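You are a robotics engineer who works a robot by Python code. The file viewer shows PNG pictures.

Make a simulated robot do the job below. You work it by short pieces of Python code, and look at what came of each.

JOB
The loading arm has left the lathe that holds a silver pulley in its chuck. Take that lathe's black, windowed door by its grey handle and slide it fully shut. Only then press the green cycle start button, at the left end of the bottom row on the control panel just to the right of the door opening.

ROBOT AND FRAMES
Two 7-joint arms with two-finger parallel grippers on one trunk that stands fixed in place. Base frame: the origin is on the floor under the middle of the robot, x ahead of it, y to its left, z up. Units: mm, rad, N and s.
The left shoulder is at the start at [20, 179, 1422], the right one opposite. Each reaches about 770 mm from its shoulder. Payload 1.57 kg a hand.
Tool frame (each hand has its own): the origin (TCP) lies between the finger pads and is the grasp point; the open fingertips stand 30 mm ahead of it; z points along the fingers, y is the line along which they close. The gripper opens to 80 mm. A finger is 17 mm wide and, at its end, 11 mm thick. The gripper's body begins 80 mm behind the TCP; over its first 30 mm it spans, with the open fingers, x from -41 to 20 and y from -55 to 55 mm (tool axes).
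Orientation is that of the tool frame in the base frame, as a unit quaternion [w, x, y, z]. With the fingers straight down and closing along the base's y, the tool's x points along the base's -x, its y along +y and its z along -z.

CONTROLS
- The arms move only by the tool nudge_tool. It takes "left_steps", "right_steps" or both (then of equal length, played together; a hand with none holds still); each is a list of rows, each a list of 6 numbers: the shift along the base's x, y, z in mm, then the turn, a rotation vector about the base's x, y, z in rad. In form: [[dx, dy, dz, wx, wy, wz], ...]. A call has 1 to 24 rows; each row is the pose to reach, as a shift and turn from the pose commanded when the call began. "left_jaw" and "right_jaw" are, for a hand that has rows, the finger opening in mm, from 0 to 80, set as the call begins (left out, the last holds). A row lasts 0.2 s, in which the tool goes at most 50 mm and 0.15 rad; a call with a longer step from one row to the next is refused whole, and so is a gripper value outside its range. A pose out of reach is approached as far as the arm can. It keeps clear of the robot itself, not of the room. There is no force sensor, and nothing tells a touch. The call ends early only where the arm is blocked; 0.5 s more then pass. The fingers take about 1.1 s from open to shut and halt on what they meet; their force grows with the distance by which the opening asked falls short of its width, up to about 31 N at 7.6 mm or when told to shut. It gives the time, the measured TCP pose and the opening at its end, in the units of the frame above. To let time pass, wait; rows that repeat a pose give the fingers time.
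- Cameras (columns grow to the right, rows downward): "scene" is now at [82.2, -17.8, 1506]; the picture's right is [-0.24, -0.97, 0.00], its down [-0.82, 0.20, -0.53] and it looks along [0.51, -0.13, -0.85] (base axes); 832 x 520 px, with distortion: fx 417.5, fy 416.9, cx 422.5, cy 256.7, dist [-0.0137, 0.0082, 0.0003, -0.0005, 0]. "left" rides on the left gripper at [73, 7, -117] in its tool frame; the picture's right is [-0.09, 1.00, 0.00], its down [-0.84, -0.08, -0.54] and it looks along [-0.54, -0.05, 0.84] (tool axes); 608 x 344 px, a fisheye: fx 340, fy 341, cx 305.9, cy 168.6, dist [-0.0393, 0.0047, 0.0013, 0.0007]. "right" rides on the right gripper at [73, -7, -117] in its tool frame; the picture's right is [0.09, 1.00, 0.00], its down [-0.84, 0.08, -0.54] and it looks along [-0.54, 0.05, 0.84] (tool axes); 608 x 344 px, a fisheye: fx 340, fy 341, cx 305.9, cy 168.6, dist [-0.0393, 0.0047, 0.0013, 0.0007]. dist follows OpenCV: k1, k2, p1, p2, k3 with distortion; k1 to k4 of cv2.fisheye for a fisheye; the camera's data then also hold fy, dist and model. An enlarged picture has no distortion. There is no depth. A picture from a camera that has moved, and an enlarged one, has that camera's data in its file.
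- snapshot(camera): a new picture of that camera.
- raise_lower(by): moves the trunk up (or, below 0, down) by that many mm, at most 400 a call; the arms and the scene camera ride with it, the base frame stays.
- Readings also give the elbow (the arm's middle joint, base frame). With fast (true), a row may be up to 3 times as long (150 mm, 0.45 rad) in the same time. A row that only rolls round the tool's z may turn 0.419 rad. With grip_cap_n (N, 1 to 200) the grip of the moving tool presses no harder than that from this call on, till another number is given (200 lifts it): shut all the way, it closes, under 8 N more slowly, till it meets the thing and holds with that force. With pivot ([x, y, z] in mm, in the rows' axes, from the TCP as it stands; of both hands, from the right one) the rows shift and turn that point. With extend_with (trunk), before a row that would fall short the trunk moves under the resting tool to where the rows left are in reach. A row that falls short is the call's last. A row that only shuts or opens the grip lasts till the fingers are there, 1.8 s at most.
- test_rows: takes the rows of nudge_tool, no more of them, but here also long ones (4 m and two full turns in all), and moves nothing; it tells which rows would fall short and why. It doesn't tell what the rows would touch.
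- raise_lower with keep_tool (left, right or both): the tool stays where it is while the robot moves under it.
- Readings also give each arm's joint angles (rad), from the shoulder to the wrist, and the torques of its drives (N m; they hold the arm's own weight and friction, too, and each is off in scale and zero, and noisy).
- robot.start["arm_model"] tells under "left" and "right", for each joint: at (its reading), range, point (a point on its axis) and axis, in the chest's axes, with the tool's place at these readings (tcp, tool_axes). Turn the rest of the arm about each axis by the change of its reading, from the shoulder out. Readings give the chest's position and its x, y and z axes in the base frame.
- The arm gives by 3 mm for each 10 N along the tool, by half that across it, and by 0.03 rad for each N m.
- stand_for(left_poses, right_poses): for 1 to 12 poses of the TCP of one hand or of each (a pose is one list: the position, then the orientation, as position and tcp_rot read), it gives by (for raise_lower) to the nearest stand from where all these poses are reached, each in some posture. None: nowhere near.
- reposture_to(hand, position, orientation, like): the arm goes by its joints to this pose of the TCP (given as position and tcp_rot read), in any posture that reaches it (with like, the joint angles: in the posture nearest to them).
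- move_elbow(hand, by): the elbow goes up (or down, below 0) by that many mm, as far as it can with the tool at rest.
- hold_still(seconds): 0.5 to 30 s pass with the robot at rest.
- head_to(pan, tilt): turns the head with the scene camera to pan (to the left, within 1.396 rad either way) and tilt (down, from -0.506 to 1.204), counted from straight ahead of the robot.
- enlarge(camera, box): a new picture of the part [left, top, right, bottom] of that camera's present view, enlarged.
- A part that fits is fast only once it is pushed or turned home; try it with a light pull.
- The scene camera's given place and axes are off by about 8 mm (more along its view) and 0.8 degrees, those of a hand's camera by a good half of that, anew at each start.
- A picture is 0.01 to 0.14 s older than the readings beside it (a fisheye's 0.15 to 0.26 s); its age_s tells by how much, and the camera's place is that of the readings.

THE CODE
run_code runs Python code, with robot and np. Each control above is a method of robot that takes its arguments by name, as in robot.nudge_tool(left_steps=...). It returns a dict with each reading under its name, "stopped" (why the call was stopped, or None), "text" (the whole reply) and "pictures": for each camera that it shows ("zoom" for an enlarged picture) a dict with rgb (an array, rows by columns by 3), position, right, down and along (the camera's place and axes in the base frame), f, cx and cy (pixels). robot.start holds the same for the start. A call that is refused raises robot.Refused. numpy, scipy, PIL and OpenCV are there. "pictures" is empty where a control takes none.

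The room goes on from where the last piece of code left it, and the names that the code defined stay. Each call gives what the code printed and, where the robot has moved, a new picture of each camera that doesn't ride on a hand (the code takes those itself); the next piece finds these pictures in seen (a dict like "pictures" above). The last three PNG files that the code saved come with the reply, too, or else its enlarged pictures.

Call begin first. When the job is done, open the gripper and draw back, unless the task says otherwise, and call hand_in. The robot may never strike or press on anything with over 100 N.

Request:
begin()

```text
The code runs in /workdir/runs/start0.
time_s: 0.0
left_position: [398.6, -40.4, 1320.8]
left_tcp_rot: [0.0, 0.0, 1.0, 0.0]
left_width: 80.0
left_joint angles: [1.801, 0.201, -1.501, 1.484, -1.354, 1.702, -1.834]
left_joint torques: [11.3, 0.19, 5.01, -0.89, 0.1, 0.22, 0.13]
left_elbow: [301.6, 210.4, 1489.0]
right_position: [335.3, -452.4, 1325.9]
right_tcp_rot: [0.0, 0.0, 1.0, 0.0]
right_width: 80.0
right_joint angles: [1.768, -0.065, 1.401, 1.597, 1.367, 1.742, 1.576]
right_joint torques: [10.72, -0.97, -4.46, -0.96, 0.01, -0.08, 0.04]
right_elbow: [306.0, -188.0, 1484.6]
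trunk travel left (down, up): [-475.0, 95.0]
chest position: [-1.1, -1.0, 1422.4]
chest axes: [[1.0, -0.0004, 0.0], [0.0004, 1.0, 0.0], [0.0, 0.0, 1.0]]
head pan, tilt: [-0.241, 1.014]
at 0 s; pictures: scene
```

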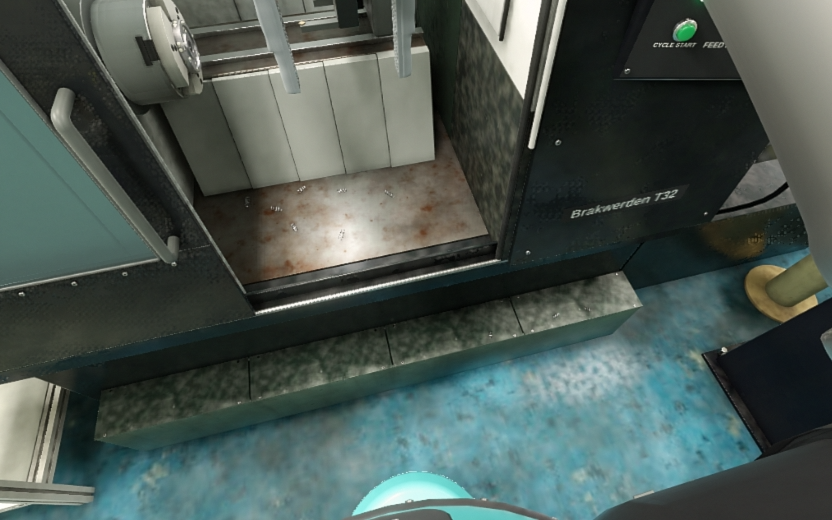

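```python
import numpy as np, json
from PIL import Image
print({k:(v if k not in('pictures',) else list(v.keys())) for k,v in robot.start.items()})
def save(p,name):
    Image.fromarray(p['rgb']).save(name)
def meta(p): return {k:v for k,v in p.items() if k!='rgb'}
print(meta(robot.start['pictures']['scene']))
P={}
P['s0']=robot.start['pictures']['scene']
for c in ['left','right']:
    r=robot.snapshot(camera=c); P[c+'0']=r['pictures'][c]; save(P[c+'0'],c+'0.png'); print(meta(P[c+'0']))
```

```text
{'stopped': None, 'text': 'time_s: 0.0\nleft_position: [398.6, -40.4, 1320.8]\nleft_tcp_rot: [0.0, 0.0, 1.0, 0.0]\nleft_width: 80.0\nleft_joint angles: [1.801, 0.201, -1.501, 1.484, -1.354, 1.702, -1.834]\nleft_joint torques: [11.3, 0.19, 5.01, -0.89, 0.1, 0.22, 0.13]\nleft_elbow: [301.6, 210.4, 1489.0]\nright_position: [335.3, -452.4, 1325.9]\nright_tcp_rot: [0.0, 0.0, 1.0, 0.0]\nright_width: 80.0\nright_joint angles: [1.768, -0.065, 1.401, 1.597, 1.367, 1.742, 1.576]\nright_joint torques: [10.72, -0.97, -4.46, -0.96, 0.01, -0.08, 0.04]\nright_elbow: [306.0, -188.0, 1484.6]\ntrunk travel left (down, up): [-475.0, 95.0]\nchest position: [-1.1, -1.0, 1422.4]\nchest axes: [[1.0, -0.0004, 0.0], [0.0004, 1.0, 0.0], [0.0, 0.0, 1.0]]\nhead pan, tilt: [-0.241, 1.014]', 'time_s': 0.0, 'left_position': [398.6, -40.4, 1320.8], 'left_tcp_rot': [0.0, 0.0, 1.0, 0.0], 'left_width': 80.0, 'left_joint angles': [1.801, 0.201, -1.501, 1.484, -1.354, 1.702, -1.834], 'left_joint torques': [11.3, 0.19, 5.01, -0.89, 0.1, 0.22, 0.13], 'left_elbow': [301.6, 210.4, 1489.0], 'right_position': [335.3, -452.4, 1325.9], 'right_tcp_rot': [0.0, 0.0, 1.0, 0.0], 'right_width': 80.0, 'right_joint angles': [1.768, -0.065, 1.401, 1.597, 1.367, 1.742, 1.576], 'right_joint torques': [10.72, -0.97, -4.46, -0.96, 0.01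, -0.08, 0.04], 'right_elbow': [306.0, -188.0, 1484.6], 'trunk travel left (down, up)': [-475.0, 95.0], 'chest position': [-1.1, -1.0, 1422.4], 'chest axes': [[1.0, -0.0004, 0.0], [0.0004, 1.0, 0.0], [0.0, 0.0, 1.0]], 'head pan, tilt': [-0.241, 1.014], 'pictures': ['scene', 'right', 'left'], 'arm_model': {'left': {'at': [1.80048, 0.20001, -1.50133, 1.48388, -1.35472, 1.70205, -1.83417], 'range': [[-1.15192, 2.96706], [-0.40143, 2.56563], [-2.56563, 2.56563], [0.03491, 2.51327], [-2.86234, 2.86234], [-2.00713, 2.00713], [-3.00197, 3.00197]], 'point': [[20.0, 113.2, 0.0], [20.0, 179.2, 0.0], [103.4, 196.6, 19.5], [302.9, 209.4, 68.2], [351.7, 135.1, 85.5], [399.1, -39.8, 109.6], [399.1, -39.8, 54.6]], 'axis': [[0.0, -1.0, 0.0], [-0.2277, 0.0, 0.9737], [-0.9543, -0.1986, -0.2232], [0.2406, -0.068, -0.9683], [-0.2593, 0.9568, -0.1316], [0.9652, 0.2616, 0.0], [-0.0002, 0.0007, 1.0]], 'slides': [False, False, False, False, False, False, False], 'tcp': [399.1, -40.0, -100.4], 'tool_axes': [[-1.0, -0.0012, -0.0002], [-0.0012, 1.0, -0.0007], [0.0002, -0.0007, -1.0]]}, 'right': {'at': [1.76837, -0.06545, 1.4022, 1.59715, 1.36607, 1.74254, 1.57568], 'range': [[-1.15192, 2.96706], [-0.40143, 2.56563], [-2.56563, 2.56563], [0.03491, 2.51327], [-2.86234, 2.86234], [-2.00713, 2.00713], [-3.00197, 3.00197]], 'point': [[20.0, -113.2, 0.0], [20.0, -179.2, 0.0], [105.5, -173.5, 17.1], [305.8, -188.0, 62.1], [333.9, -271.6, 82.5], [334.7, -451.7, 114.0], [334.7, -451.8, 59.0]], 'axis': [[0.0, -1.0, 0.0], [0.1964, 0.0, -0.9805], [0.9784, 0.0654, 0.1959], [0.2043, -0.1674, -0.9645], [0.0045, -0.9851, 0.172], [1.0, 0.0046, 0.0004], [0.0004, -0.0011, -1.0]], 'slides': [False, False, False, False, False, False, False], 'tcp': [334.8, -451.9, -96.0], 'tool_axes': [[-1.0, 0.0002, -0.0004], [0.0002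, 1.0, -0.0011], [0.0004, -0.0011, -1.0]]}}}
{'position': array([  82.2,  -17.8, 1506. ]), 'right': array([-0.2386, -0.9711,  0.    ]), 'down': array([-0.8242,  0.2025, -0.5289]), 'along': array([ 0.5136, -0.1262, -0.8487]), 'f': 417.5, 'cx': 422.5, 'cy': 256.7, 'fy': 416.9, 'dist': array([-0.0137,  0.0082,  0.0003, -0.0005,  0.    ]), 'model': 'radial', 'age_s': 0.029}
{'position': array([ 325. ,  -34. , 1437.2]), 'right': array([ 9.220e-02,  9.957e-01, -4.000e-04]), 'down': array([ 0.8349, -0.0771,  0.545 ]), 'along': array([ 0.5427, -0.0506, -0.8384]), 'f': 340.0, 'cx': 305.9, 'cy': 168.6, 'fy': 341.0, 'dist': array([-0.0393,  0.0047,  0.0013,  0.0007]), 'model': 'fisheye', 'age_s': 0.19}
{'position': array([ 261.9, -460. , 1443.2]), 'right': array([-0.0917,  0.9958, -0.0032]), 'down': array([0.837 , 0.0788, 0.5415]), 'along': array([ 0.5395,  0.0469, -0.8406]), 'f': 340.0, 'cx': 305.9, 'cy': 168.6, 'fy': 341.0, 'dist': array([-0.0393,  0.0047,  0.0013,  0.0007]), 'model': 'fisheye', 'age_s': 0.157}
at 0 s; pictures: left0.png, right0.png
```

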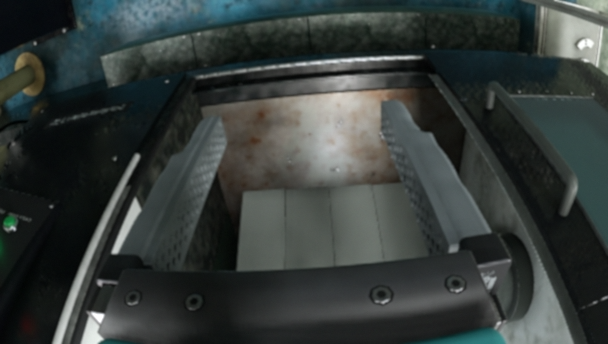

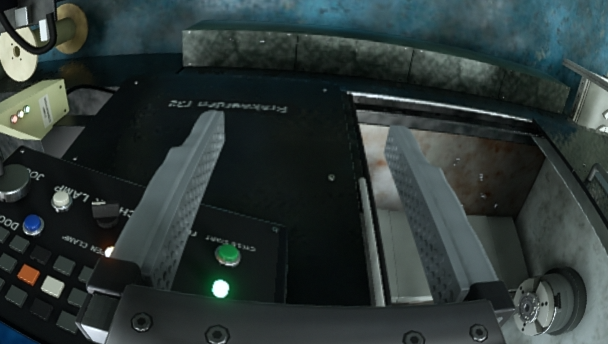

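```python
for name,(pan,tilt) in {'sA':(0.45,0.55),'sB':(-0.5,0.5),'sC':(0.0,0.2)}.items():
    r=robot.head_to(pan=pan,tilt=tilt)
    if 'scene' not in r['pictures']: r=robot.snapshot(camera='scene')
    P[name]=r['pictures']['scene']; save(P[name],name+'.png'); print(meta(P[name]))
```

```text
{'position': array([  98.9,   42.9, 1547. ]), 'right': array([ 0.4344, -0.9007,  0.    ]), 'down': array([-0.4696, -0.2265, -0.8533]), 'along': array([ 0.7686,  0.3706, -0.5214]), 'f': 417.5, 'cx': 422.5, 'cy': 256.7, 'fy': 416.9, 'dist': array([-0.0137,  0.0082,  0.0003, -0.0005,  0.    ]), 'model': 'radial', 'age_s': 0.026}
{'position': array([  97.9,  -48.1, 1552. ]), 'right': array([-0.4797, -0.8774,  0.    ]), 'down': array([-0.4188,  0.229 , -0.8788]), 'along': array([ 0.7711, -0.4215, -0.4773]), 'f': 417.5, 'cx': 422.5, 'cy': 256.7, 'fy': 416.9, 'dist': array([-0.0137,  0.0082,  0.0003, -0.0005,  0.    ]), 'model': 'radial', 'age_s': 0.026}
{'position': array([ 1.1340e+02, -2.0000e-01,  1.5825e+03]), 'right': array([-0.002, -1.   ,  0.   ]), 'down': array([-1.991e-01,  4.000e-04, -9.800e-01]), 'along': array([ 0.98  , -0.0019, -0.1991]), 'f': 417.5, 'cx': 422.5, 'cy': 256.7, 'fy': 416.9, 'dist': array([-0.0137,  0.0082,  0.0003, -0.0005,  0.    ]), 'model': 'radial', 'age_s': 0.026}
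at 4 s; pictures: scene, sA.png, sB.png, sC.png
```

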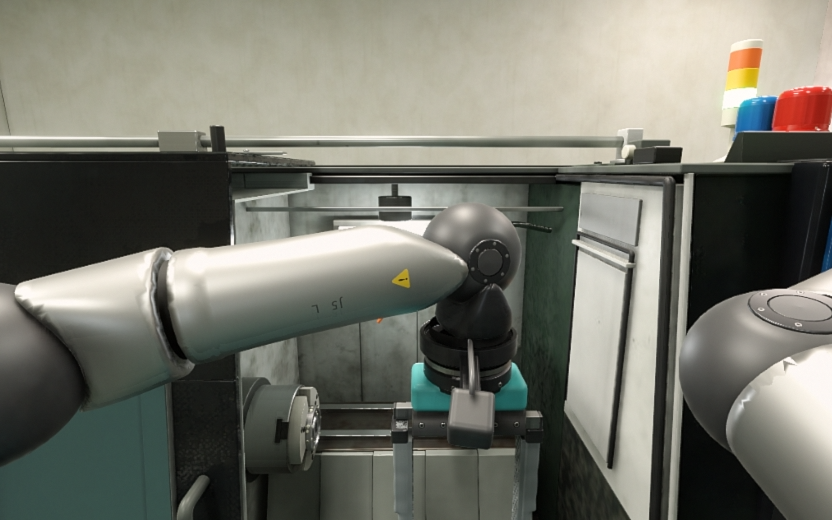

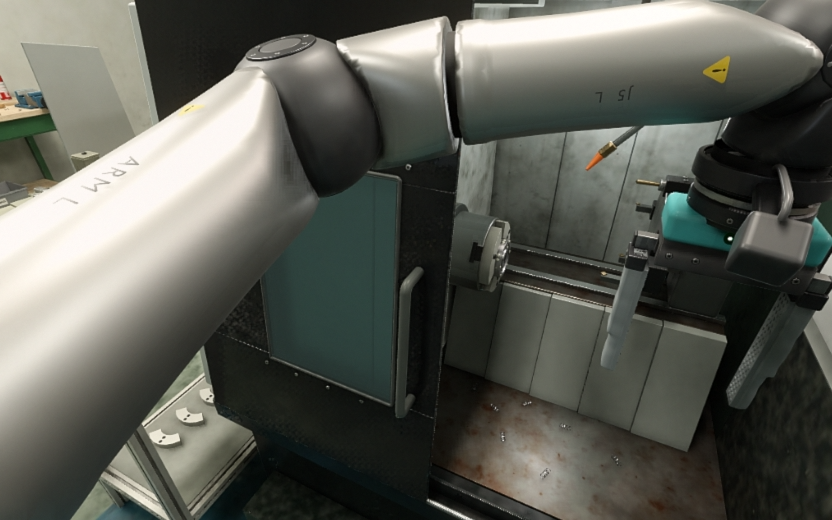

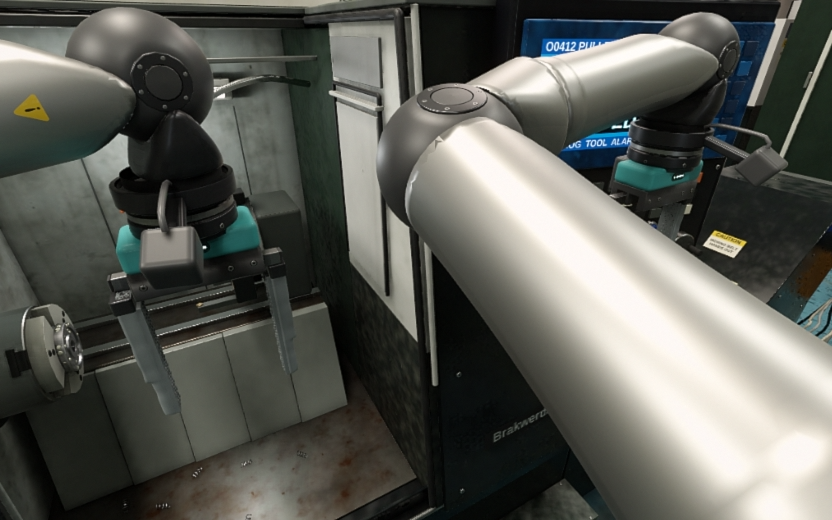

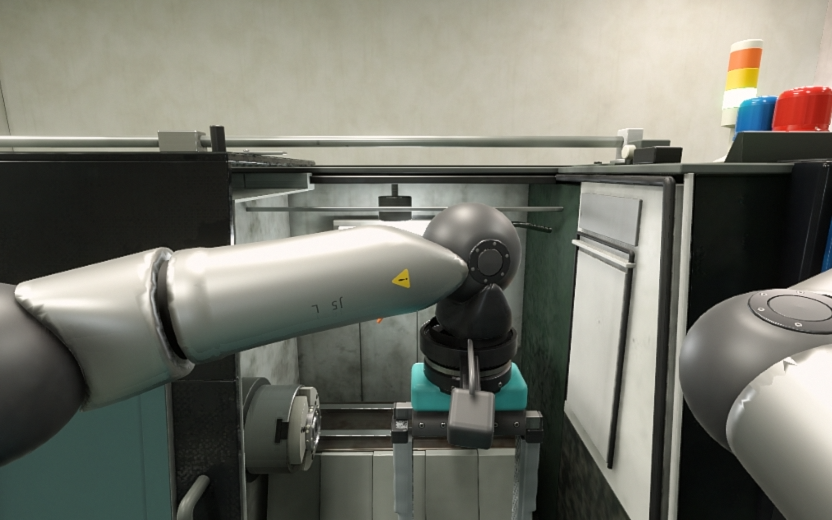

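```python
import cv2
from scipy.spatial.transform import Rotation as Ro
def Kof(p): return np.array([[p['f'],0,p['cx']],[0,p.get('fy',p['f']),p['cy']],[0,0,1.]])
def Rof(p): return np.stack([p['right'],p['down'],p['along']],1).astype(float)
def ray(p,u,v):
    pt=np.array([[[u,v]]],float)
    m=p.get('model')
    if m=='fisheye': n=cv2.fisheye.undistortPoints(pt,Kof(p),np.array(p['dist'],float))[0,0]
    elif 'dist' in p and p['dist'] is not None: n=cv2.undistortPoints(pt,Kof(p),np.array(p['dist'],float))[0,0]
    else: n=np.array([(u-p['cx'])/p['f'],(v-p['cy'])/p.get('fy',p['f'])])
    d=Rof(p)@np.array([n[0],n[1],1.]); return np.array(p['position'],float),d/np.linalg.norm(d)
def proj(p,X):
    X=np.atleast_2d(np.array(X,float)); c=(X-p['position'])@Rof(p)
    m=p.get('model')
    if m=='fisheye': return cv2.fisheye.projectPoints(c[:,None,:],np.zeros(3),np.zeros(3),Kof(p),np.array(p['dist'],float))[0][:,0]
    d=np.array(p['dist'],float) if p.get('dist') is not None else np.zeros(5)
    return cv2.projectPoints(c,np.zeros(3),np.zeros(3),Kof(p),d)[0][:,0]
def tri(obs):
    A=np.zeros((3,3));b=np.zeros(3);rs=[]
    for n,u,v in obs:
        o,d=ray(P[n],u,v);M=np.eye(3)-np.outer(d,d);A+=M;b+=M@o;rs.append((o,M))
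    X=np.linalg.solve(A,b); return X.round(1),[round(float(np.linalg.norm(M@(X-o))),1) for o,M in rs]
def onplane(n,u,v,ax,val):
    o,d=ray(P[n],u,v); return (o+d*(val-o[ax])/d[ax]).round(1)
def crop(n,box,s,name):
    im=Image.fromarray(P[n]['rgb']).crop(box); im.resize((im.width*s,im.height*s),Image.BICUBIC).save(name)
print('button',tri([('s0',686,30),('left0',10,222),('right0',228,254)]))
print('screw',tri([('s0',558,143),('left0',114,158),('right0',331,177),('sB',458,374)]))
print('screw2',tri([('s0',527,252),('right0',325,90),('sB',462,491)]))
print('handle top foot',tri([('s0',66,95),('sA',418,271),('sC',203,480),('left0',574,183)]))
print('handle top bend',tri([('s0',60,118),('sA',406,288),('sC',186,510),('left0',565,212)]))
print('handle bot foot',tri([('s0',174,241),('sA',411,398),('left0',492,86)]))
print('handle bot bend',tri([('s0',168,258),('sA',400,414),('left0',490,106)]))
crop('s0',(0,40,280,340),3,'c1.png'); crop('left0',(420,40,608,300),4,'c2.png')
```

```text
button (array([ 556.7, -522.8, 1176.7]), [4.5, 5.3, 3.0])
screw (array([ 568.1, -388.6,  988. ]), [4.3, 8.0, 4.2, 7.5])
screw2 (array([ 538.9, -389.2,  667.9]), [4.0, 7.0, 3.3])
handle top foot (array([ 525.9,  250.3, 1227.1]), [4.2, 7.6, 9.9, 20.2])
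handle top bend (array([ 605.3,  319.1, 1144.6]), [10.5, 9.8, 13.4, 15.7])
handle bot foot (array([ 493.3,  246.6, 1003.6]), [5.9, 9.5, 15.3])
handle bot bend (array([582.7, 329.9, 847.1]), [13.6, 13.1, 6.2])
at 4 s; pictures: c1.png, c2.png
```

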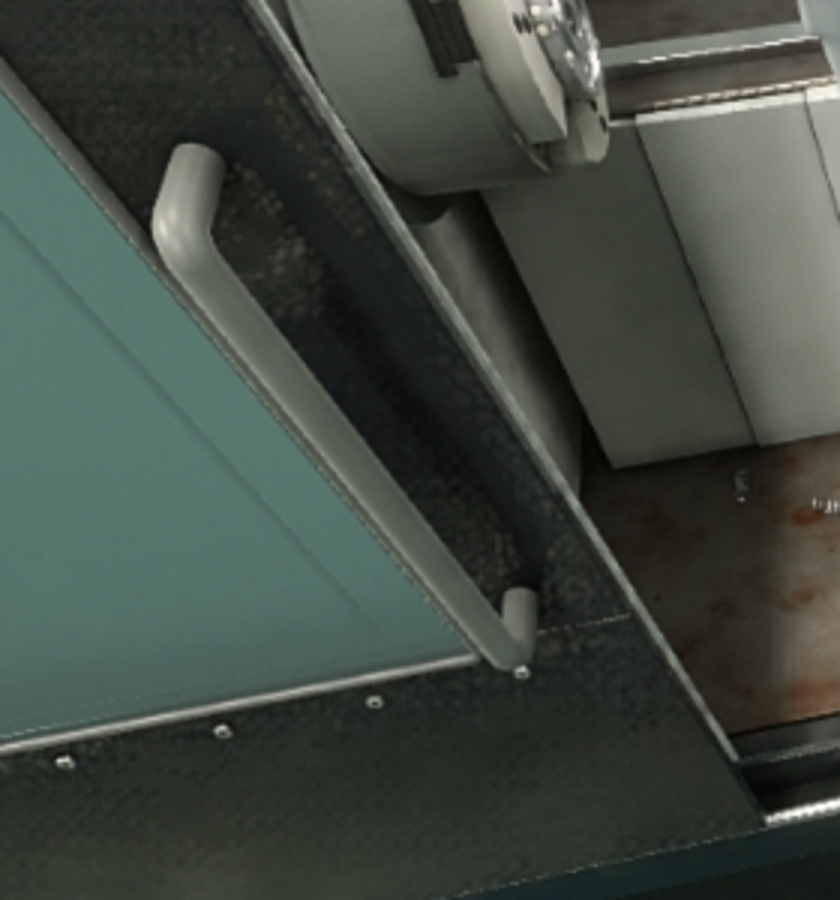

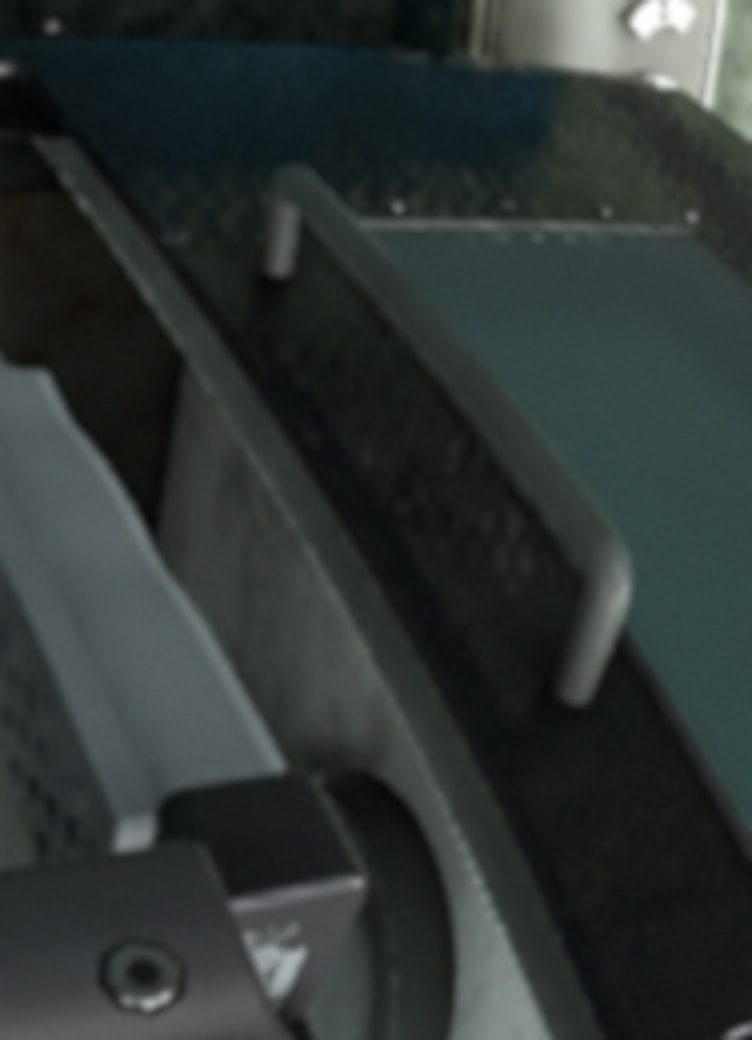

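```python
print('handle top foot',tri([('s0',67,93),('sA',418,271),('sC',203,480),('left0',563.5,214)]))
print('handle top bend',tri([('s0',60,117),('sA',406,288),('sC',186,510),('left0',572,182)]))
print('handle bot foot',tri([('s0',173,239),('sA',411,398),('left0',490,108)]))
print('handle bot bend',tri([('s0',170,258),('sA',400,414),('left0',493,86)]))
print('door br corner',tri([('s0',255,315),('sA',428,500),('left0',426,57)]))
print('opening right bottom',tri([('s0',500,261),('left0',190,74),('right0',345,93)]))
crop('s0',(400,0,832,300),3,'c1.png'); crop('sC',(500,100,832,330),4,'c2.png'); crop('right0',(0,120,400,344),3,'c3.png')
```

```text
handle top foot (array([ 597.7,  290.3, 1181.7]), [7.3, 1.7, 1.3, 5.5])
handle top bend (array([ 544.7,  283.2, 1184.4]), [10.2, 2.0, 1.5, 8.9])
handle bot foot (array([558.2, 286.1, 928.3]), [8.6, 2.9, 7.4])
handle bot bend (array([513.2, 283.4, 936.3]), [9.4, 3.2, 9.1])
door br corner (array([533.8, 242.5, 660.6]), [7.2, 3.5, 3.9])
opening right bottom (array([ 537.3, -335.2,  651.1]), [14.0, 12.1, 5.4])
at 4 s; pictures: c1.png, c2.png, c3.png
```

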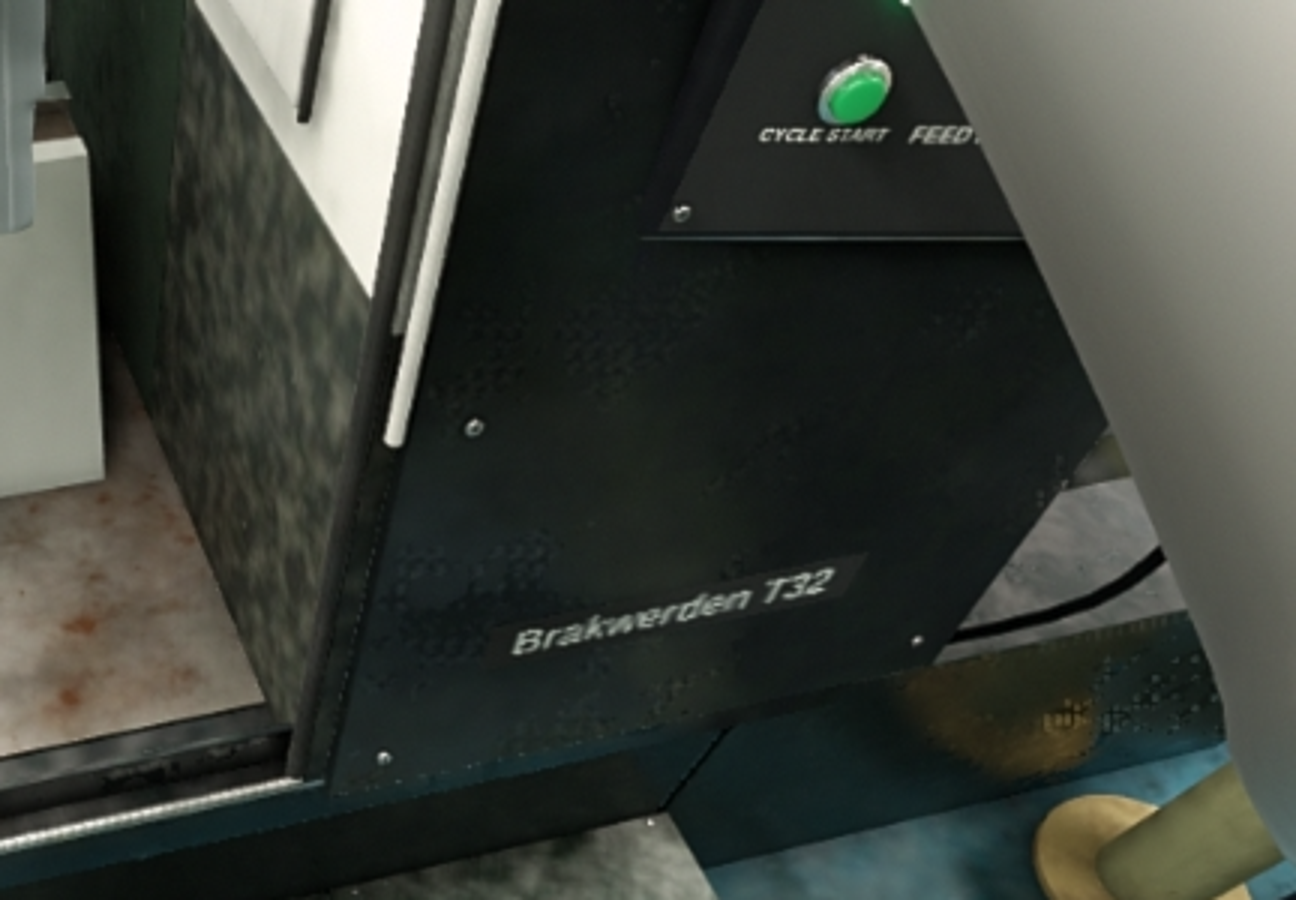

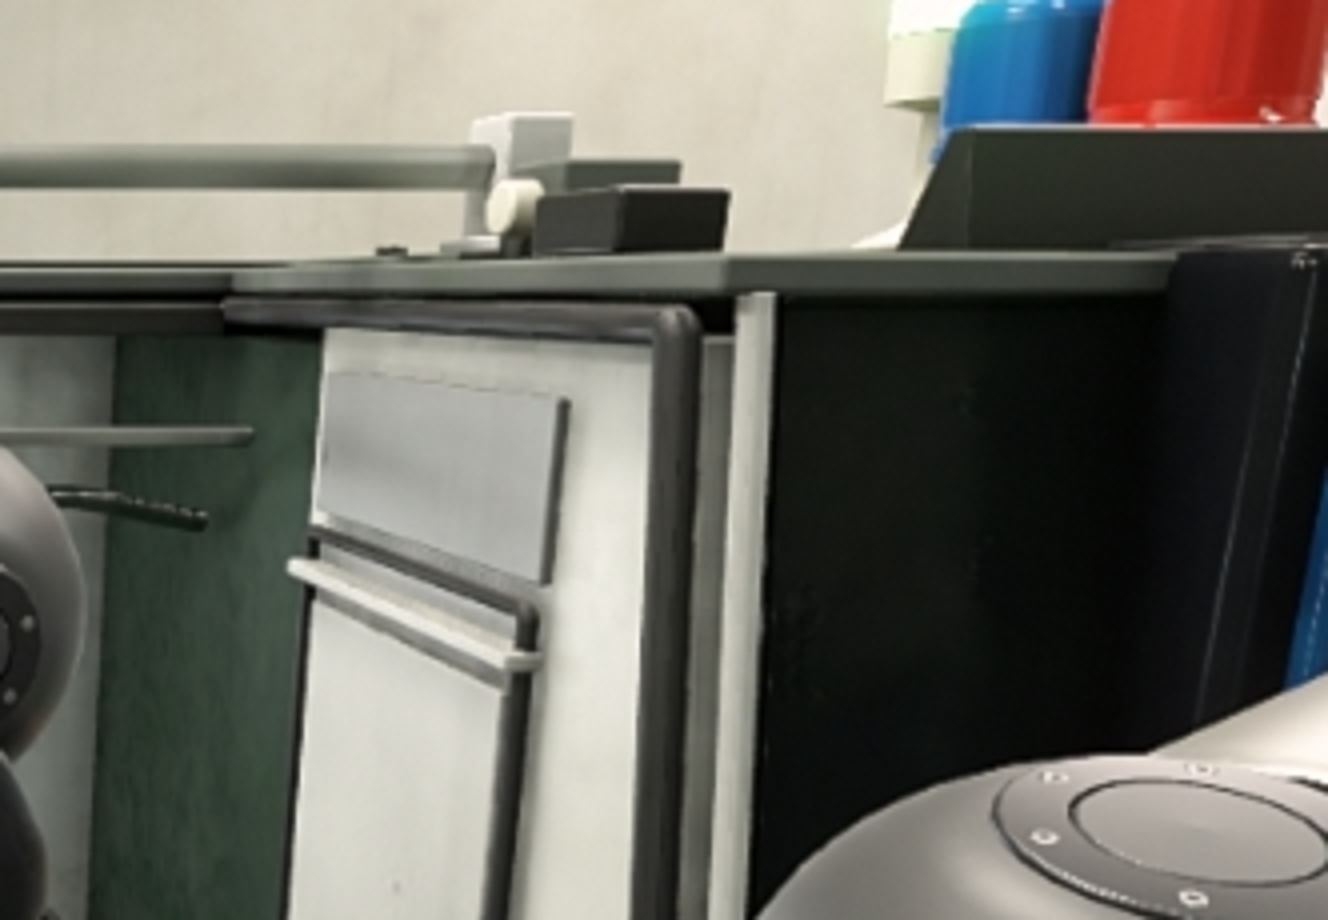

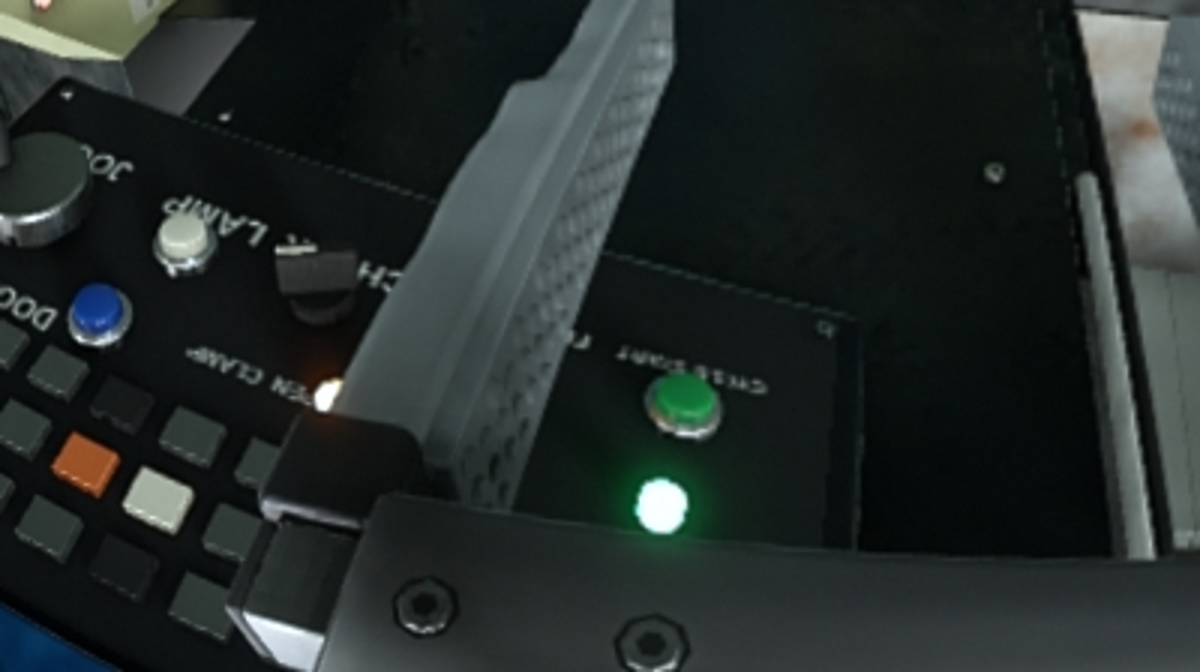

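```python
for name,(pan,tilt) in {'sD':(1.1,0.9),'sE':(-1.1,0.95),'sF':(0.25,0.85)}.items():
    r=robot.head_to(pan=pan,tilt=tilt)
    P[name]=r['pictures']['scene']; save(P[name],name+'.png'); print(meta(P[name]))
```

```text
Traceback (most recent call last):
  File "code5", line 4, in <module>
    P[name]=r['pictures']['scene']; save(P[name],name+'.png'); print(meta(P[name]))
            ~~~~~~~~~~~~~^^^^^^^^^
KeyError: 'scene'
at 6 s; pictures: scene
```

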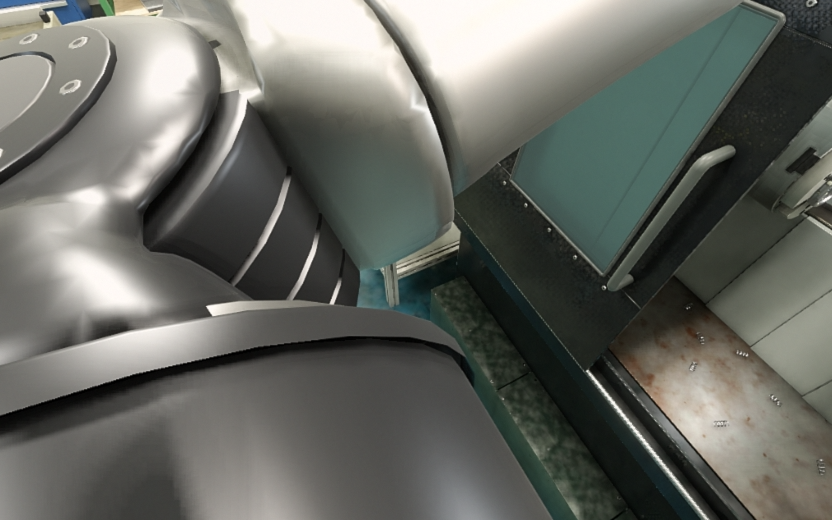

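```python
def snap(name,cam='scene',sv=True):
    r=robot.snapshot(camera=cam); P[name]=r['pictures'][cam]
    if sv: save(P[name],name+'.png')
    return P[name]
def look(name,pan,tilt,sv=True):
    robot.head_to(pan=pan,tilt=tilt); robot.hold_still(seconds=0.5); return snap(name,'scene',sv)
snap('sD',sv=False)
look('sE',-0.8,1.1); look('sF',0.25,0.85,False)
```

```text
at 11 s; pictures: scene, sE.png
```

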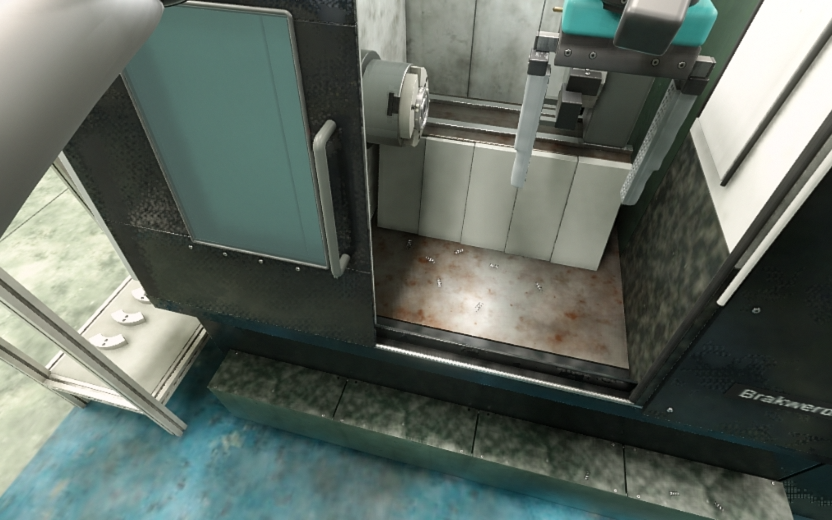

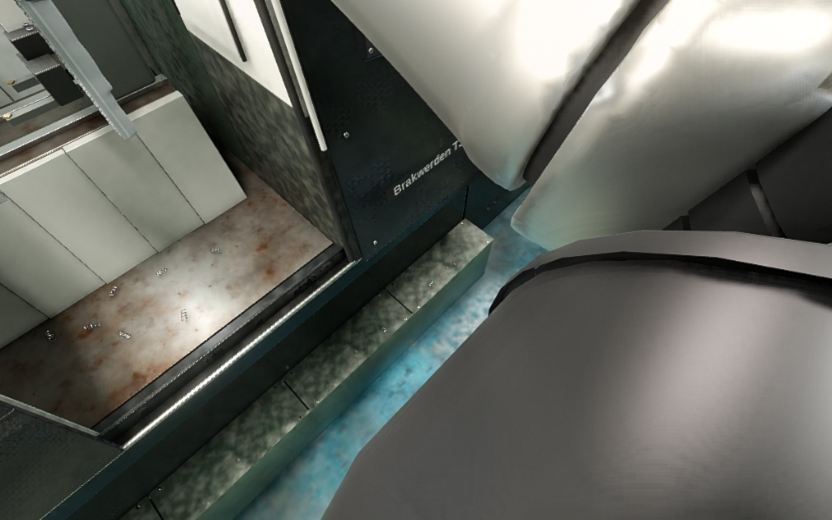

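```python
AM=robot.start['arm_model']
def q2R(q): return Ro.from_quat([q[1],q[2],q[3],q[0]])
def R2q(R):
    q=R.as_quat(); return [float(q[3]),float(q[0]),float(q[1]),float(q[2])]
def toolR(yaw,pitch,up=True):
    # fingers along +x, yawed (left +), pitched down (+); up: camera above
    z=np.array([np.cos(yaw)*np.cos(pitch),np.sin(yaw)*np.cos(pitch),-np.sin(pitch)])
    y=np.array([-np.sin(yaw),np.cos(yaw),0.])*(-1 if up else 1)
    return Ro.from_matrix(np.stack([np.cross(y,z),y,z],1))
def fk(hand,q,chest):
    m=AM[hand]; R=np.eye(3); t=np.zeros(3); pts=[]
    for i in range(7):
        p=np.array(m['point'][i]); a=np.array(m['axis'][i]); a=a/np.linalg.norm(a)
        pts.append(R@p+t)
        Ri=Ro.from_rotvec(a*(q[i]-m['at'][i])).as_matrix()
        t=R@(p-Ri@p)+t; R=R@Ri
    return R@np.array(m['tcp'])+t+chest, R@np.array(m['tool_axes']).T, np.array(pts)+chest
def state():
    r=robot.hold_still(seconds=0.5); return r
S=state()
def show(r):
    for k in ['time_s','stopped','left_position','left_tcp_rot','left_width','left_joint angles','left_joint torques','left_elbow','right_position','right_tcp_rot','right_width','right_joint angles','right_elbow','chest position']:
        if k in r: print(k,r[k])
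for up in (True,False):
  for yaw in (0,-0.3):
    for pitch in (0,0.4):
        R=R2q(toolR(yaw,pitch,up))
        poses=[[535,y,1110]+R for y in (285,100,-100,-200,-310)]
        try:
            r=robot.stand_for(left_poses=poses); print(up,yaw,pitch,r['text'][:300])
        except Exception as e: print(e)
```

```text
True 0 0 by: None
True 0 0.4 by: None
True -0.3 0 by: None
True -0.3 0.4 by: None
False 0 0 by: None
False 0 0.4 by: None
False -0.3 0 by: None
False -0.3 0.4 by: None
at 12 s; pictures: scene
```

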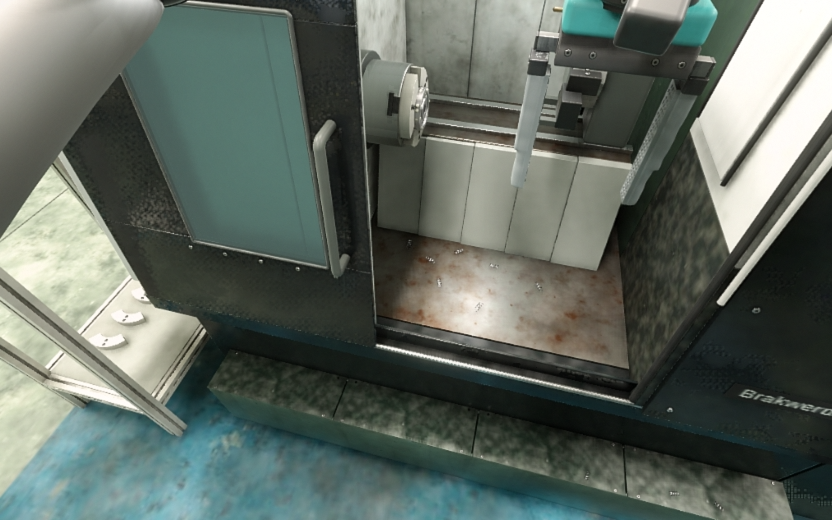

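```python
import time
t0=time.time()
for hand in ('left','right'):
  for yaw in (0,0.35,0.6):
    yw=-yaw if hand=='left' else yaw
    out=[]
    for y in (285,150,0,-100,-200,-260,-310):
        R=R2q(toolR(yw,0.1,True))
        r=robot.stand_for(**{hand+'_poses':[[535,y,1110]+R]}); out.append((y,r.get('by')))
    print(hand,yw,out)
print(time.time()-t0)
```

```text
left 0 [(285, 0.0), (150, 0.0), (0, -100.0), (-100, -200.0), (-200, -200.0), (-260, None), (-310, None)]
left -0.35 [(285, -100.0), (150, 0.0), (0, 0.0), (-100, -100.0), (-200, -200.0), (-260, -200.0), (-310, None)]
left -0.6 [(285, -100.0), (150, -100.0), (0, 0.0), (-100, -100.0), (-200, -200.0), (-260, -200.0), (-310, -200.0)]
right 0 [(285, None), (150, -200.0), (0, -100.0), (-100, 0.0), (-200, 0.0), (-260, 0.0), (-310, 0.0)]
right 0.35 [(285, -200.0), (150, -100.0), (0, 0.0), (-100, 0.0), (-200, 0.0), (-260, -100.0), (-310, -100.0)]
right 0.6 [(285, -200.0), (150, -100.0), (0, 0.0), (-100, 0.0), (-200, -100.0), (-260, -100.0), (-310, -200.0)]
6.543503761291504
at 12 s; pictures: scene
```

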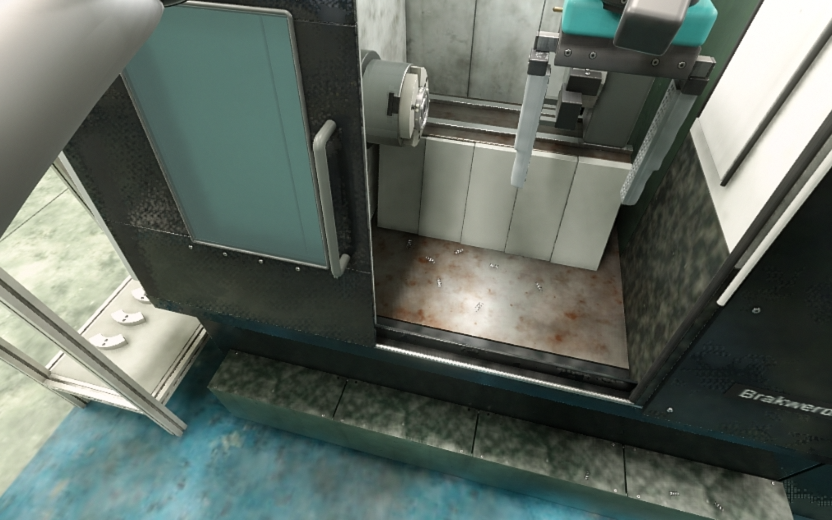

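```python
from scipy.optimize import least_squares
def ik(hand,pos,R,chest,q0,wreg=1.0):
    rg=np.array(AM[hand]['range']); Rm=R.as_matrix()
    def f(q):
        p,Rt,_=fk(hand,q,chest)
        return np.r_[p-pos,300*Ro.from_matrix(Rt@Rm.T).as_rotvec(),wreg*(q-q0)]
    s=least_squares(f,np.clip(q0,rg[:,0]+.06,rg[:,1]-.06),bounds=(rg[:,0]+.05,rg[:,1]-.05))
    return s.x,float(np.linalg.norm(s.fun[:6]))
ch=np.array(S['chest position'])
print(fk('left',S['left_joint angles'],ch)[:2])
ch2=ch+[0,0,-120]
np.set_printoptions(precision=2,suppress=True,linewidth=150)
rng=np.random.default_rng(0)
for up in (True,False):
    print('up',up)
    for k in range(7):
        q0=np.array([rng.uniform(-.5,1.2),rng.uniform(0.1,1.2),rng.uniform(-1.5,.5),1.5,rng.uniform(-2,2),0,rng.uniform(-2,2)])
        q,e=ik('left',np.array([420,285,1110.]),toolR(0,0.1,up),ch2,q0)
        print(q,round(e,1),fk('left',q,ch2)[2][3])
```

```text
(array([ 397.65719448,  -41.46461115, 1322.23405042]), array([[-1.00000073e+00, -1.01912797e-04,  1.16537699e-04],
       [-1.01888963e-04,  1.00000047e+00, -9.90530025e-04],
       [-1.17276887e-04, -9.90302597e-04, -9.99999768e-01]]))
up True
[-0.33  0.38  0.26  2.31 -2.81  0.54  0.14] 0.0 [ -43.42  291.78 1040.07]
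[-0.2   0.02  0.44  2.31  0.67 -0.75  2.68] 0.0 [ -14.51  194.83 1012.22]
[-0.33  0.36  0.26  2.31 -2.8   0.55  0.11] 0.0 [ -42.97  288.65 1038.64]
[-0.2   1.37 -0.45  2.31 -0.74 -0.87 -1.25] 0.0 [  29.99  460.84 1227.65]
[-0.07 -0.22  0.6   2.31  0.76 -0.94  2.38] 0.0 [  23.34  129.43 1013.95]
[-0.09 -0.19  0.58  2.31  0.76 -0.91  2.42] 0.0 [  17.66  137.6  1012.66]
[-0.43  0.89  0.03  2.31  2.72  0.57  1.23] 0.0 [ -30.79  405.44 1124.94]
up False
[-0.23  0.07  0.41  2.31  0.64 -0.71 -0.39] 0.0 [ -21.07  210.29 1014.35]
[-0.35  0.44  0.23  2.31  0.25 -0.52  0.26] 0.0 [ -45.17  307.05 1047.67]
[ 0.08  1.44 -0.77  2.31 -0.76 -0.93  1.97] 0.0 [  44.09  464.11 1245.69]
[-0.37  0.53  0.19  2.31  0.1  -0.5   0.47] 0.0 [ -46.13  330.35 1061.11]
[-0.35  0.42  0.26  2.31 -2.81  0.53 -2.95] 4.9 [ -45.01  304.7  1046.45]
[ 0.37  1.46 -1.07  2.31  2.37  0.96 -1.13] 0.0 [  51.81  464.99 1254.81]
[-0.15 -0.08  0.5   2.31  0.72 -0.82 -0.59] 0.0 [  -0.49  167.38 1010.67]
at 12 s; pictures: none, as the robot has not moved
```

```python
ch2=ch+[0,0,-100]
qs=np.array(S['left_joint angles'])
for up,q0 in ((True,[0.1,1.1,-0.7,2.2,-0.7,-0.8,-1.2]),(False,[0.1,1.1,-0.7,2.2,-0.7,-0.8,1.7])):
    q,e=ik('left',np.array([400,270,1120.]),toolR(0,0.15,up),ch2,np.array(q0)); print(up,q.round(2),e)
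    for s in np.linspace(0,1,9):
        p,R,pts=fk('left',qs+(q-qs)*s,ch2); print('  ',p.round(),R[:,2].round(2),pts[3].round(),pts[5].round())
```

```text
True [-0.    1.43 -0.73  2.38 -0.73 -0.98 -1.24] 0.0028417667176904348
   [ 398.  -41. 1222.] [ 0. -0. -1.] [ 302.  208. 1391.] [ 398.  -41. 1432.]
   [ 382.  -79. 1186.] [-0.15 -0.43 -0.89] [ 302.  253. 1328.] [ 413.   11. 1374.]
   [ 380.  -97. 1181.] [-0.16 -0.76 -0.63] [ 282.  295. 1271.] [ 413.   63. 1313.]
   [ 396.  -84. 1186.] [ 0.   -0.94 -0.34] [ 245.  336. 1225.] [ 396.  114. 1257.]
   [ 423.  -40. 1186.] [ 0.27 -0.96 -0.11] [ 198.  372. 1196.] [ 365.  161. 1209.]
   [ 445.   29. 1174.] [ 0.57 -0.82 -0.  ] [ 146.  404. 1187.] [ 325.  202. 1175.]
   [ 450.  112. 1153.] [ 0.81 -0.58 -0.01] [  98.  431. 1197.] [ 279.  234. 1154.]
   [ 434.  196. 1133.] [ 0.95 -0.29 -0.07] [  61.  451. 1224.] [ 233.  257. 1148.]
   [ 400.  270. 1120.] [ 0.99  0.   -0.15] [  40.  464. 1262.] [ 192.  270. 1151.]
False [-0.03  1.42 -0.7   2.38 -0.73 -0.98  1.9 ] 0.004489330267597112
   [ 398.  -41. 1222.] [ 0. -0. -1.] [ 302.  208. 1391.] [ 398.  -41. 1432.]
   [ 382.  -80. 1186.] [-0.15 -0.43 -0.89] [ 302.  252. 1328.] [ 413.   11. 1373.]
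   [ 380.  -97. 1181.] [-0.16 -0.76 -0.63] [ 282.  295. 1269.] [ 413.   63. 1313.]
   [ 396.  -84. 1187.] [ 0.   -0.94 -0.33] [ 245.  336. 1223.] [ 396.  114. 1256.]
   [ 423.  -39. 1187.] [ 0.28 -0.96 -0.1 ] [ 196.  372. 1194.] [ 365.  161. 1209.]
   [ 445.   31. 1174.] [ 0.57 -0.82  0.  ] [ 144.  404. 1185.] [ 324.  203. 1174.]
   [ 450.  114. 1153.] [ 0.82 -0.58 -0.  ] [  96.  430. 1196.] [ 278.  235. 1154.]
   [ 434.  197. 1132.] [ 0.95 -0.29 -0.07] [  59.  450. 1223.] [ 233.  258. 1147.]
   [ 400.  270. 1120.] [ 0.99  0.   -0.15] [  39.  464. 1261.] [ 192.  270. 1151.]
at 12 s; pictures: none, as the robot has not moved
```

```python
print('cart foot',onplane('sF',182,432,2,0), 'dark obj', onplane('s0',703,354,2,0), 'post', onplane('s0',775,295,2,0))
r=robot.raise_lower(by=-100); show(r)
r=robot.reposture_to(hand='left',position=[400,270,1120],orientation=R2q(toolR(0,0.15,True)),like=[0.0,1.3,-0.65,2.38,-0.7,-0.95,-1.2]); show(r); print(r['text'][:200])
robot.hold_still(seconds=0.5)
snap('l1','left'); look('sG',0.45,0.7,False)
```

```text
cart foot [371.1 972.6   0. ] dark obj [  328.5 -1155.7    -0. ] post [  476.1 -1583.5    -0. ]
time_s 13.5
stopped None
left_position [399.2, -40.1, 1223.6]
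left_tcp_rot [0.0, 0.0, 1.0, -0.001]
left_width 80.0
left_joint angles [1.801, 0.201, -1.506, 1.485, -1.353, 1.696, -1.834]
left_joint torques [10.78, -0.01, 4.86, -0.54, 0.05, 0.09, 0.13]
left_elbow [302.6, 209.5, 1394.8]
right_position [334.8, -451.9, 1227.2]
right_tcp_rot [0.001, 0.0, 1.0, 0.0]
right_width 80.0
right_joint angles [1.768, -0.066, 1.405, 1.6, 1.367, 1.738, 1.574]
right_elbow [306.7, -189.1, 1386.4]
chest position [-0.7, 0.3, 1323.0]
time_s 17.4
stopped None
left_position [399.6, 270.1, 1119.9]
left_tcp_rot [-0.001, 0.759, -0.001, 0.651]
left_width 80.0
left_joint angles [0.0, 1.429, -0.735, 2.391, -0.724, -0.986, -1.244]
left_joint torques [4.35, 9.56, 4.01, 2.19, -0.43, -0.08, 0.01]
left_elbow [42.7, 464.0, 1262.5]
right_position [333.5, -451.9, 1226.3]
right_tcp_rot [0.0, 0.0, 1.0, 0.0]
right_width 80.0
right_joint angles [1.77, -0.066, 1.403, 1.599, 1.365, 1.742, 1.574]
right_elbow [305.4, -187.1, 1383.2]
chest position [1.0, 0.8, 1321.7]
time_s: 17.4
left_position: [399.6, 270.1, 1119.9]
left_tcp_rot: [-0.001, 0.759, -0.001, 0.651]
left_width: 80.0
left_joint angles: [0.0, 1.429, -0.735, 2.391, -0.724, -0.986, -1.244]
left_joint torqu
at 20 s; pictures: scene, l1.png
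```

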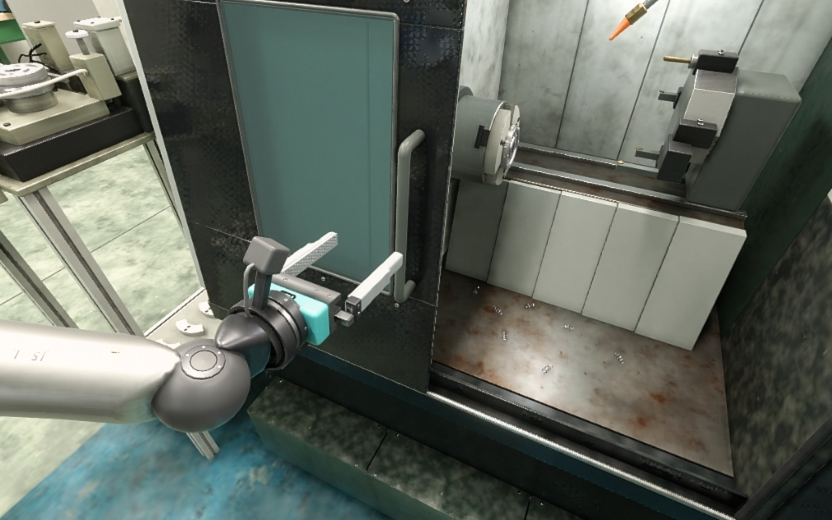

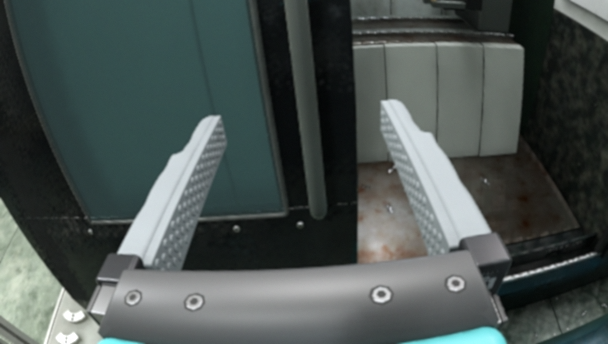

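```python
CMD={}
def sync(hand,r=None):
    r=r or robot.hold_still(seconds=0.5)
    CMD[hand]=(np.array(r[hand+'_position'],float),q2R(r[hand+'_tcp_rot']))
CMD['left']=(np.array([400,270,1120.]),toolR(0,0.15,True))
def mkrows(hand,pos,R=None,step=25,rstep=0.1,n=None):
    p0,R0=CMD[hand]; R=R0 if R is None else R
    d=np.array(pos,float)-p0; w=(R*R0.inv()).as_rotvec()
    n=n or int(max(1,np.ceil(np.linalg.norm(d)/step),np.ceil(np.linalg.norm(w)/rstep)))
    return [[float(x) for x in np.r_[d*(i+1)/n,w*(i+1)/n]] for i in range(n)],R
def go(hand,pos,R=None,step=25,rstep=0.1,jaw=None,n=None,**kw):
    rows,R=mkrows(hand,pos,R,step,rstep,n)
    a={hand+'_steps':rows}
    if jaw is not None: a[hand+'_jaw']=jaw
    r=robot.nudge_tool(**a,**kw)
    CMD[hand]=(np.array(pos,float),R)
    e=np.array(r[hand+'_position'])-pos; er=(q2R(r[hand+'_tcp_rot'])*R.inv()).as_rotvec()
    print(hand,'t',r['time_s'],'at',r[hand+'_position'],'err',e.round(1),er.round(3),'w',r[hand+'_width'],'stopped',r['stopped'],'tq',r[hand+'_joint torques'])
    return r
def hs(name,hand,sv=True):
    robot.hold_still(seconds=0.5); return snap(name,hand,sv)
go('left',[420,380,1170],toolR(-0.3,-0.1,True)); hs('l2','left')
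go('left',[420,170,1170],toolR(0.25,-0.1,True)); hs('l3','left')
```

```text
left t 21.0 at [419.9, 379.3, 1169.5] err [-0.1 -0.7 -0.5] [ 0. -0. -0.] w 80.0 stopped None tq [4.26, 14.4, 4.22, -0.37, 0.12, -0.52, 0.09]
left t 23.7 at [419.6, 170.2, 1172.0] err [-0.4  0.2  2. ] [ 0.  0. -0.] w 80.0 stopped None tq [4.82, 3.81, 2.58, 3.04, -0.45, 0.48, 0.16]
at 24 s; pictures: scene, l2.png, l3.png
```

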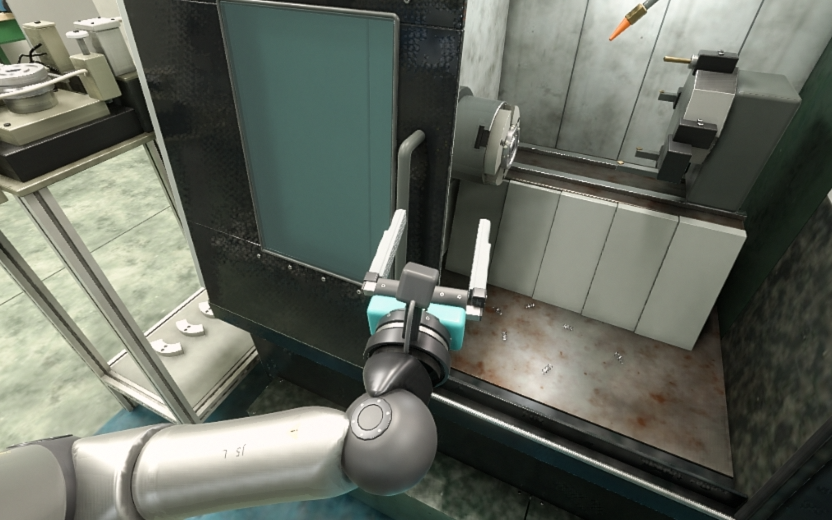

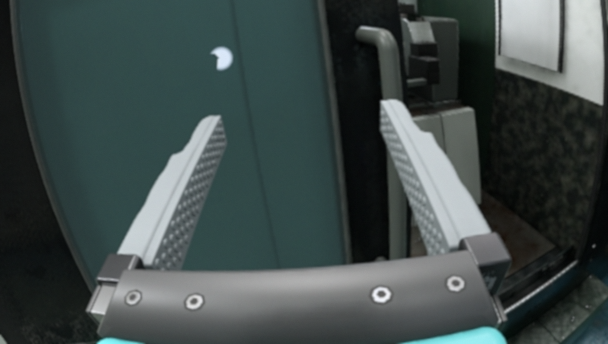

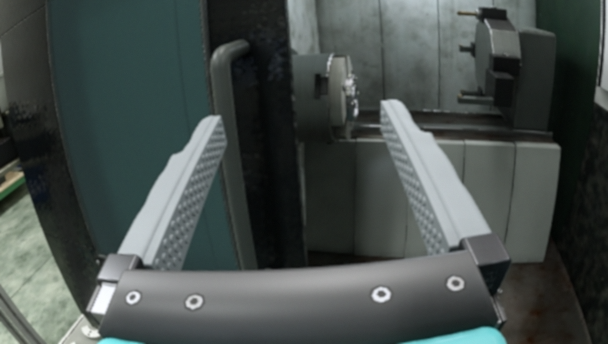

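```python
def cropg(n,box,s,name,gain=1.6,grid=20):
    from PIL import ImageDraw
    a=(255*(P[n]['rgb']/255.)**(1/gain)).astype(np.uint8)
    im=Image.fromarray(a).crop(box); im=im.resize((im.width*s,im.height*s),Image.BICUBIC)
    d=ImageDraw.Draw(im)
    for x in range(-(-box[0]//grid)*grid,box[2],grid):
        X=(x-box[0]+.5)*s; d.line([X,0,X,8],fill='yellow'); d.text((X+2,8),str(x),fill='yellow')
        for y in range(-(-box[1]//grid)*grid,box[3],grid):
            Y=(y-box[1]+.5)*s; d.ellipse([X-1,Y-1,X+1,Y+1],fill='yellow')
    for y in range(-(-box[1]//grid)*grid,box[3],grid):
        Y=(y-box[1]+.5)*s; d.line([0,Y,8,Y],fill='yellow'); d.text((10,Y-5),str(y),fill='yellow')
    im.save(name)
cropg('l2',(310,0,450,280),4,'c1.png'); cropg('l3',(180,0,320,280),4,'c2.png'); cropg('l1',(220,0,380,280),4,'c3.png')
```

```text
at 24 s; pictures: c1.png, c2.png, c3.png
```

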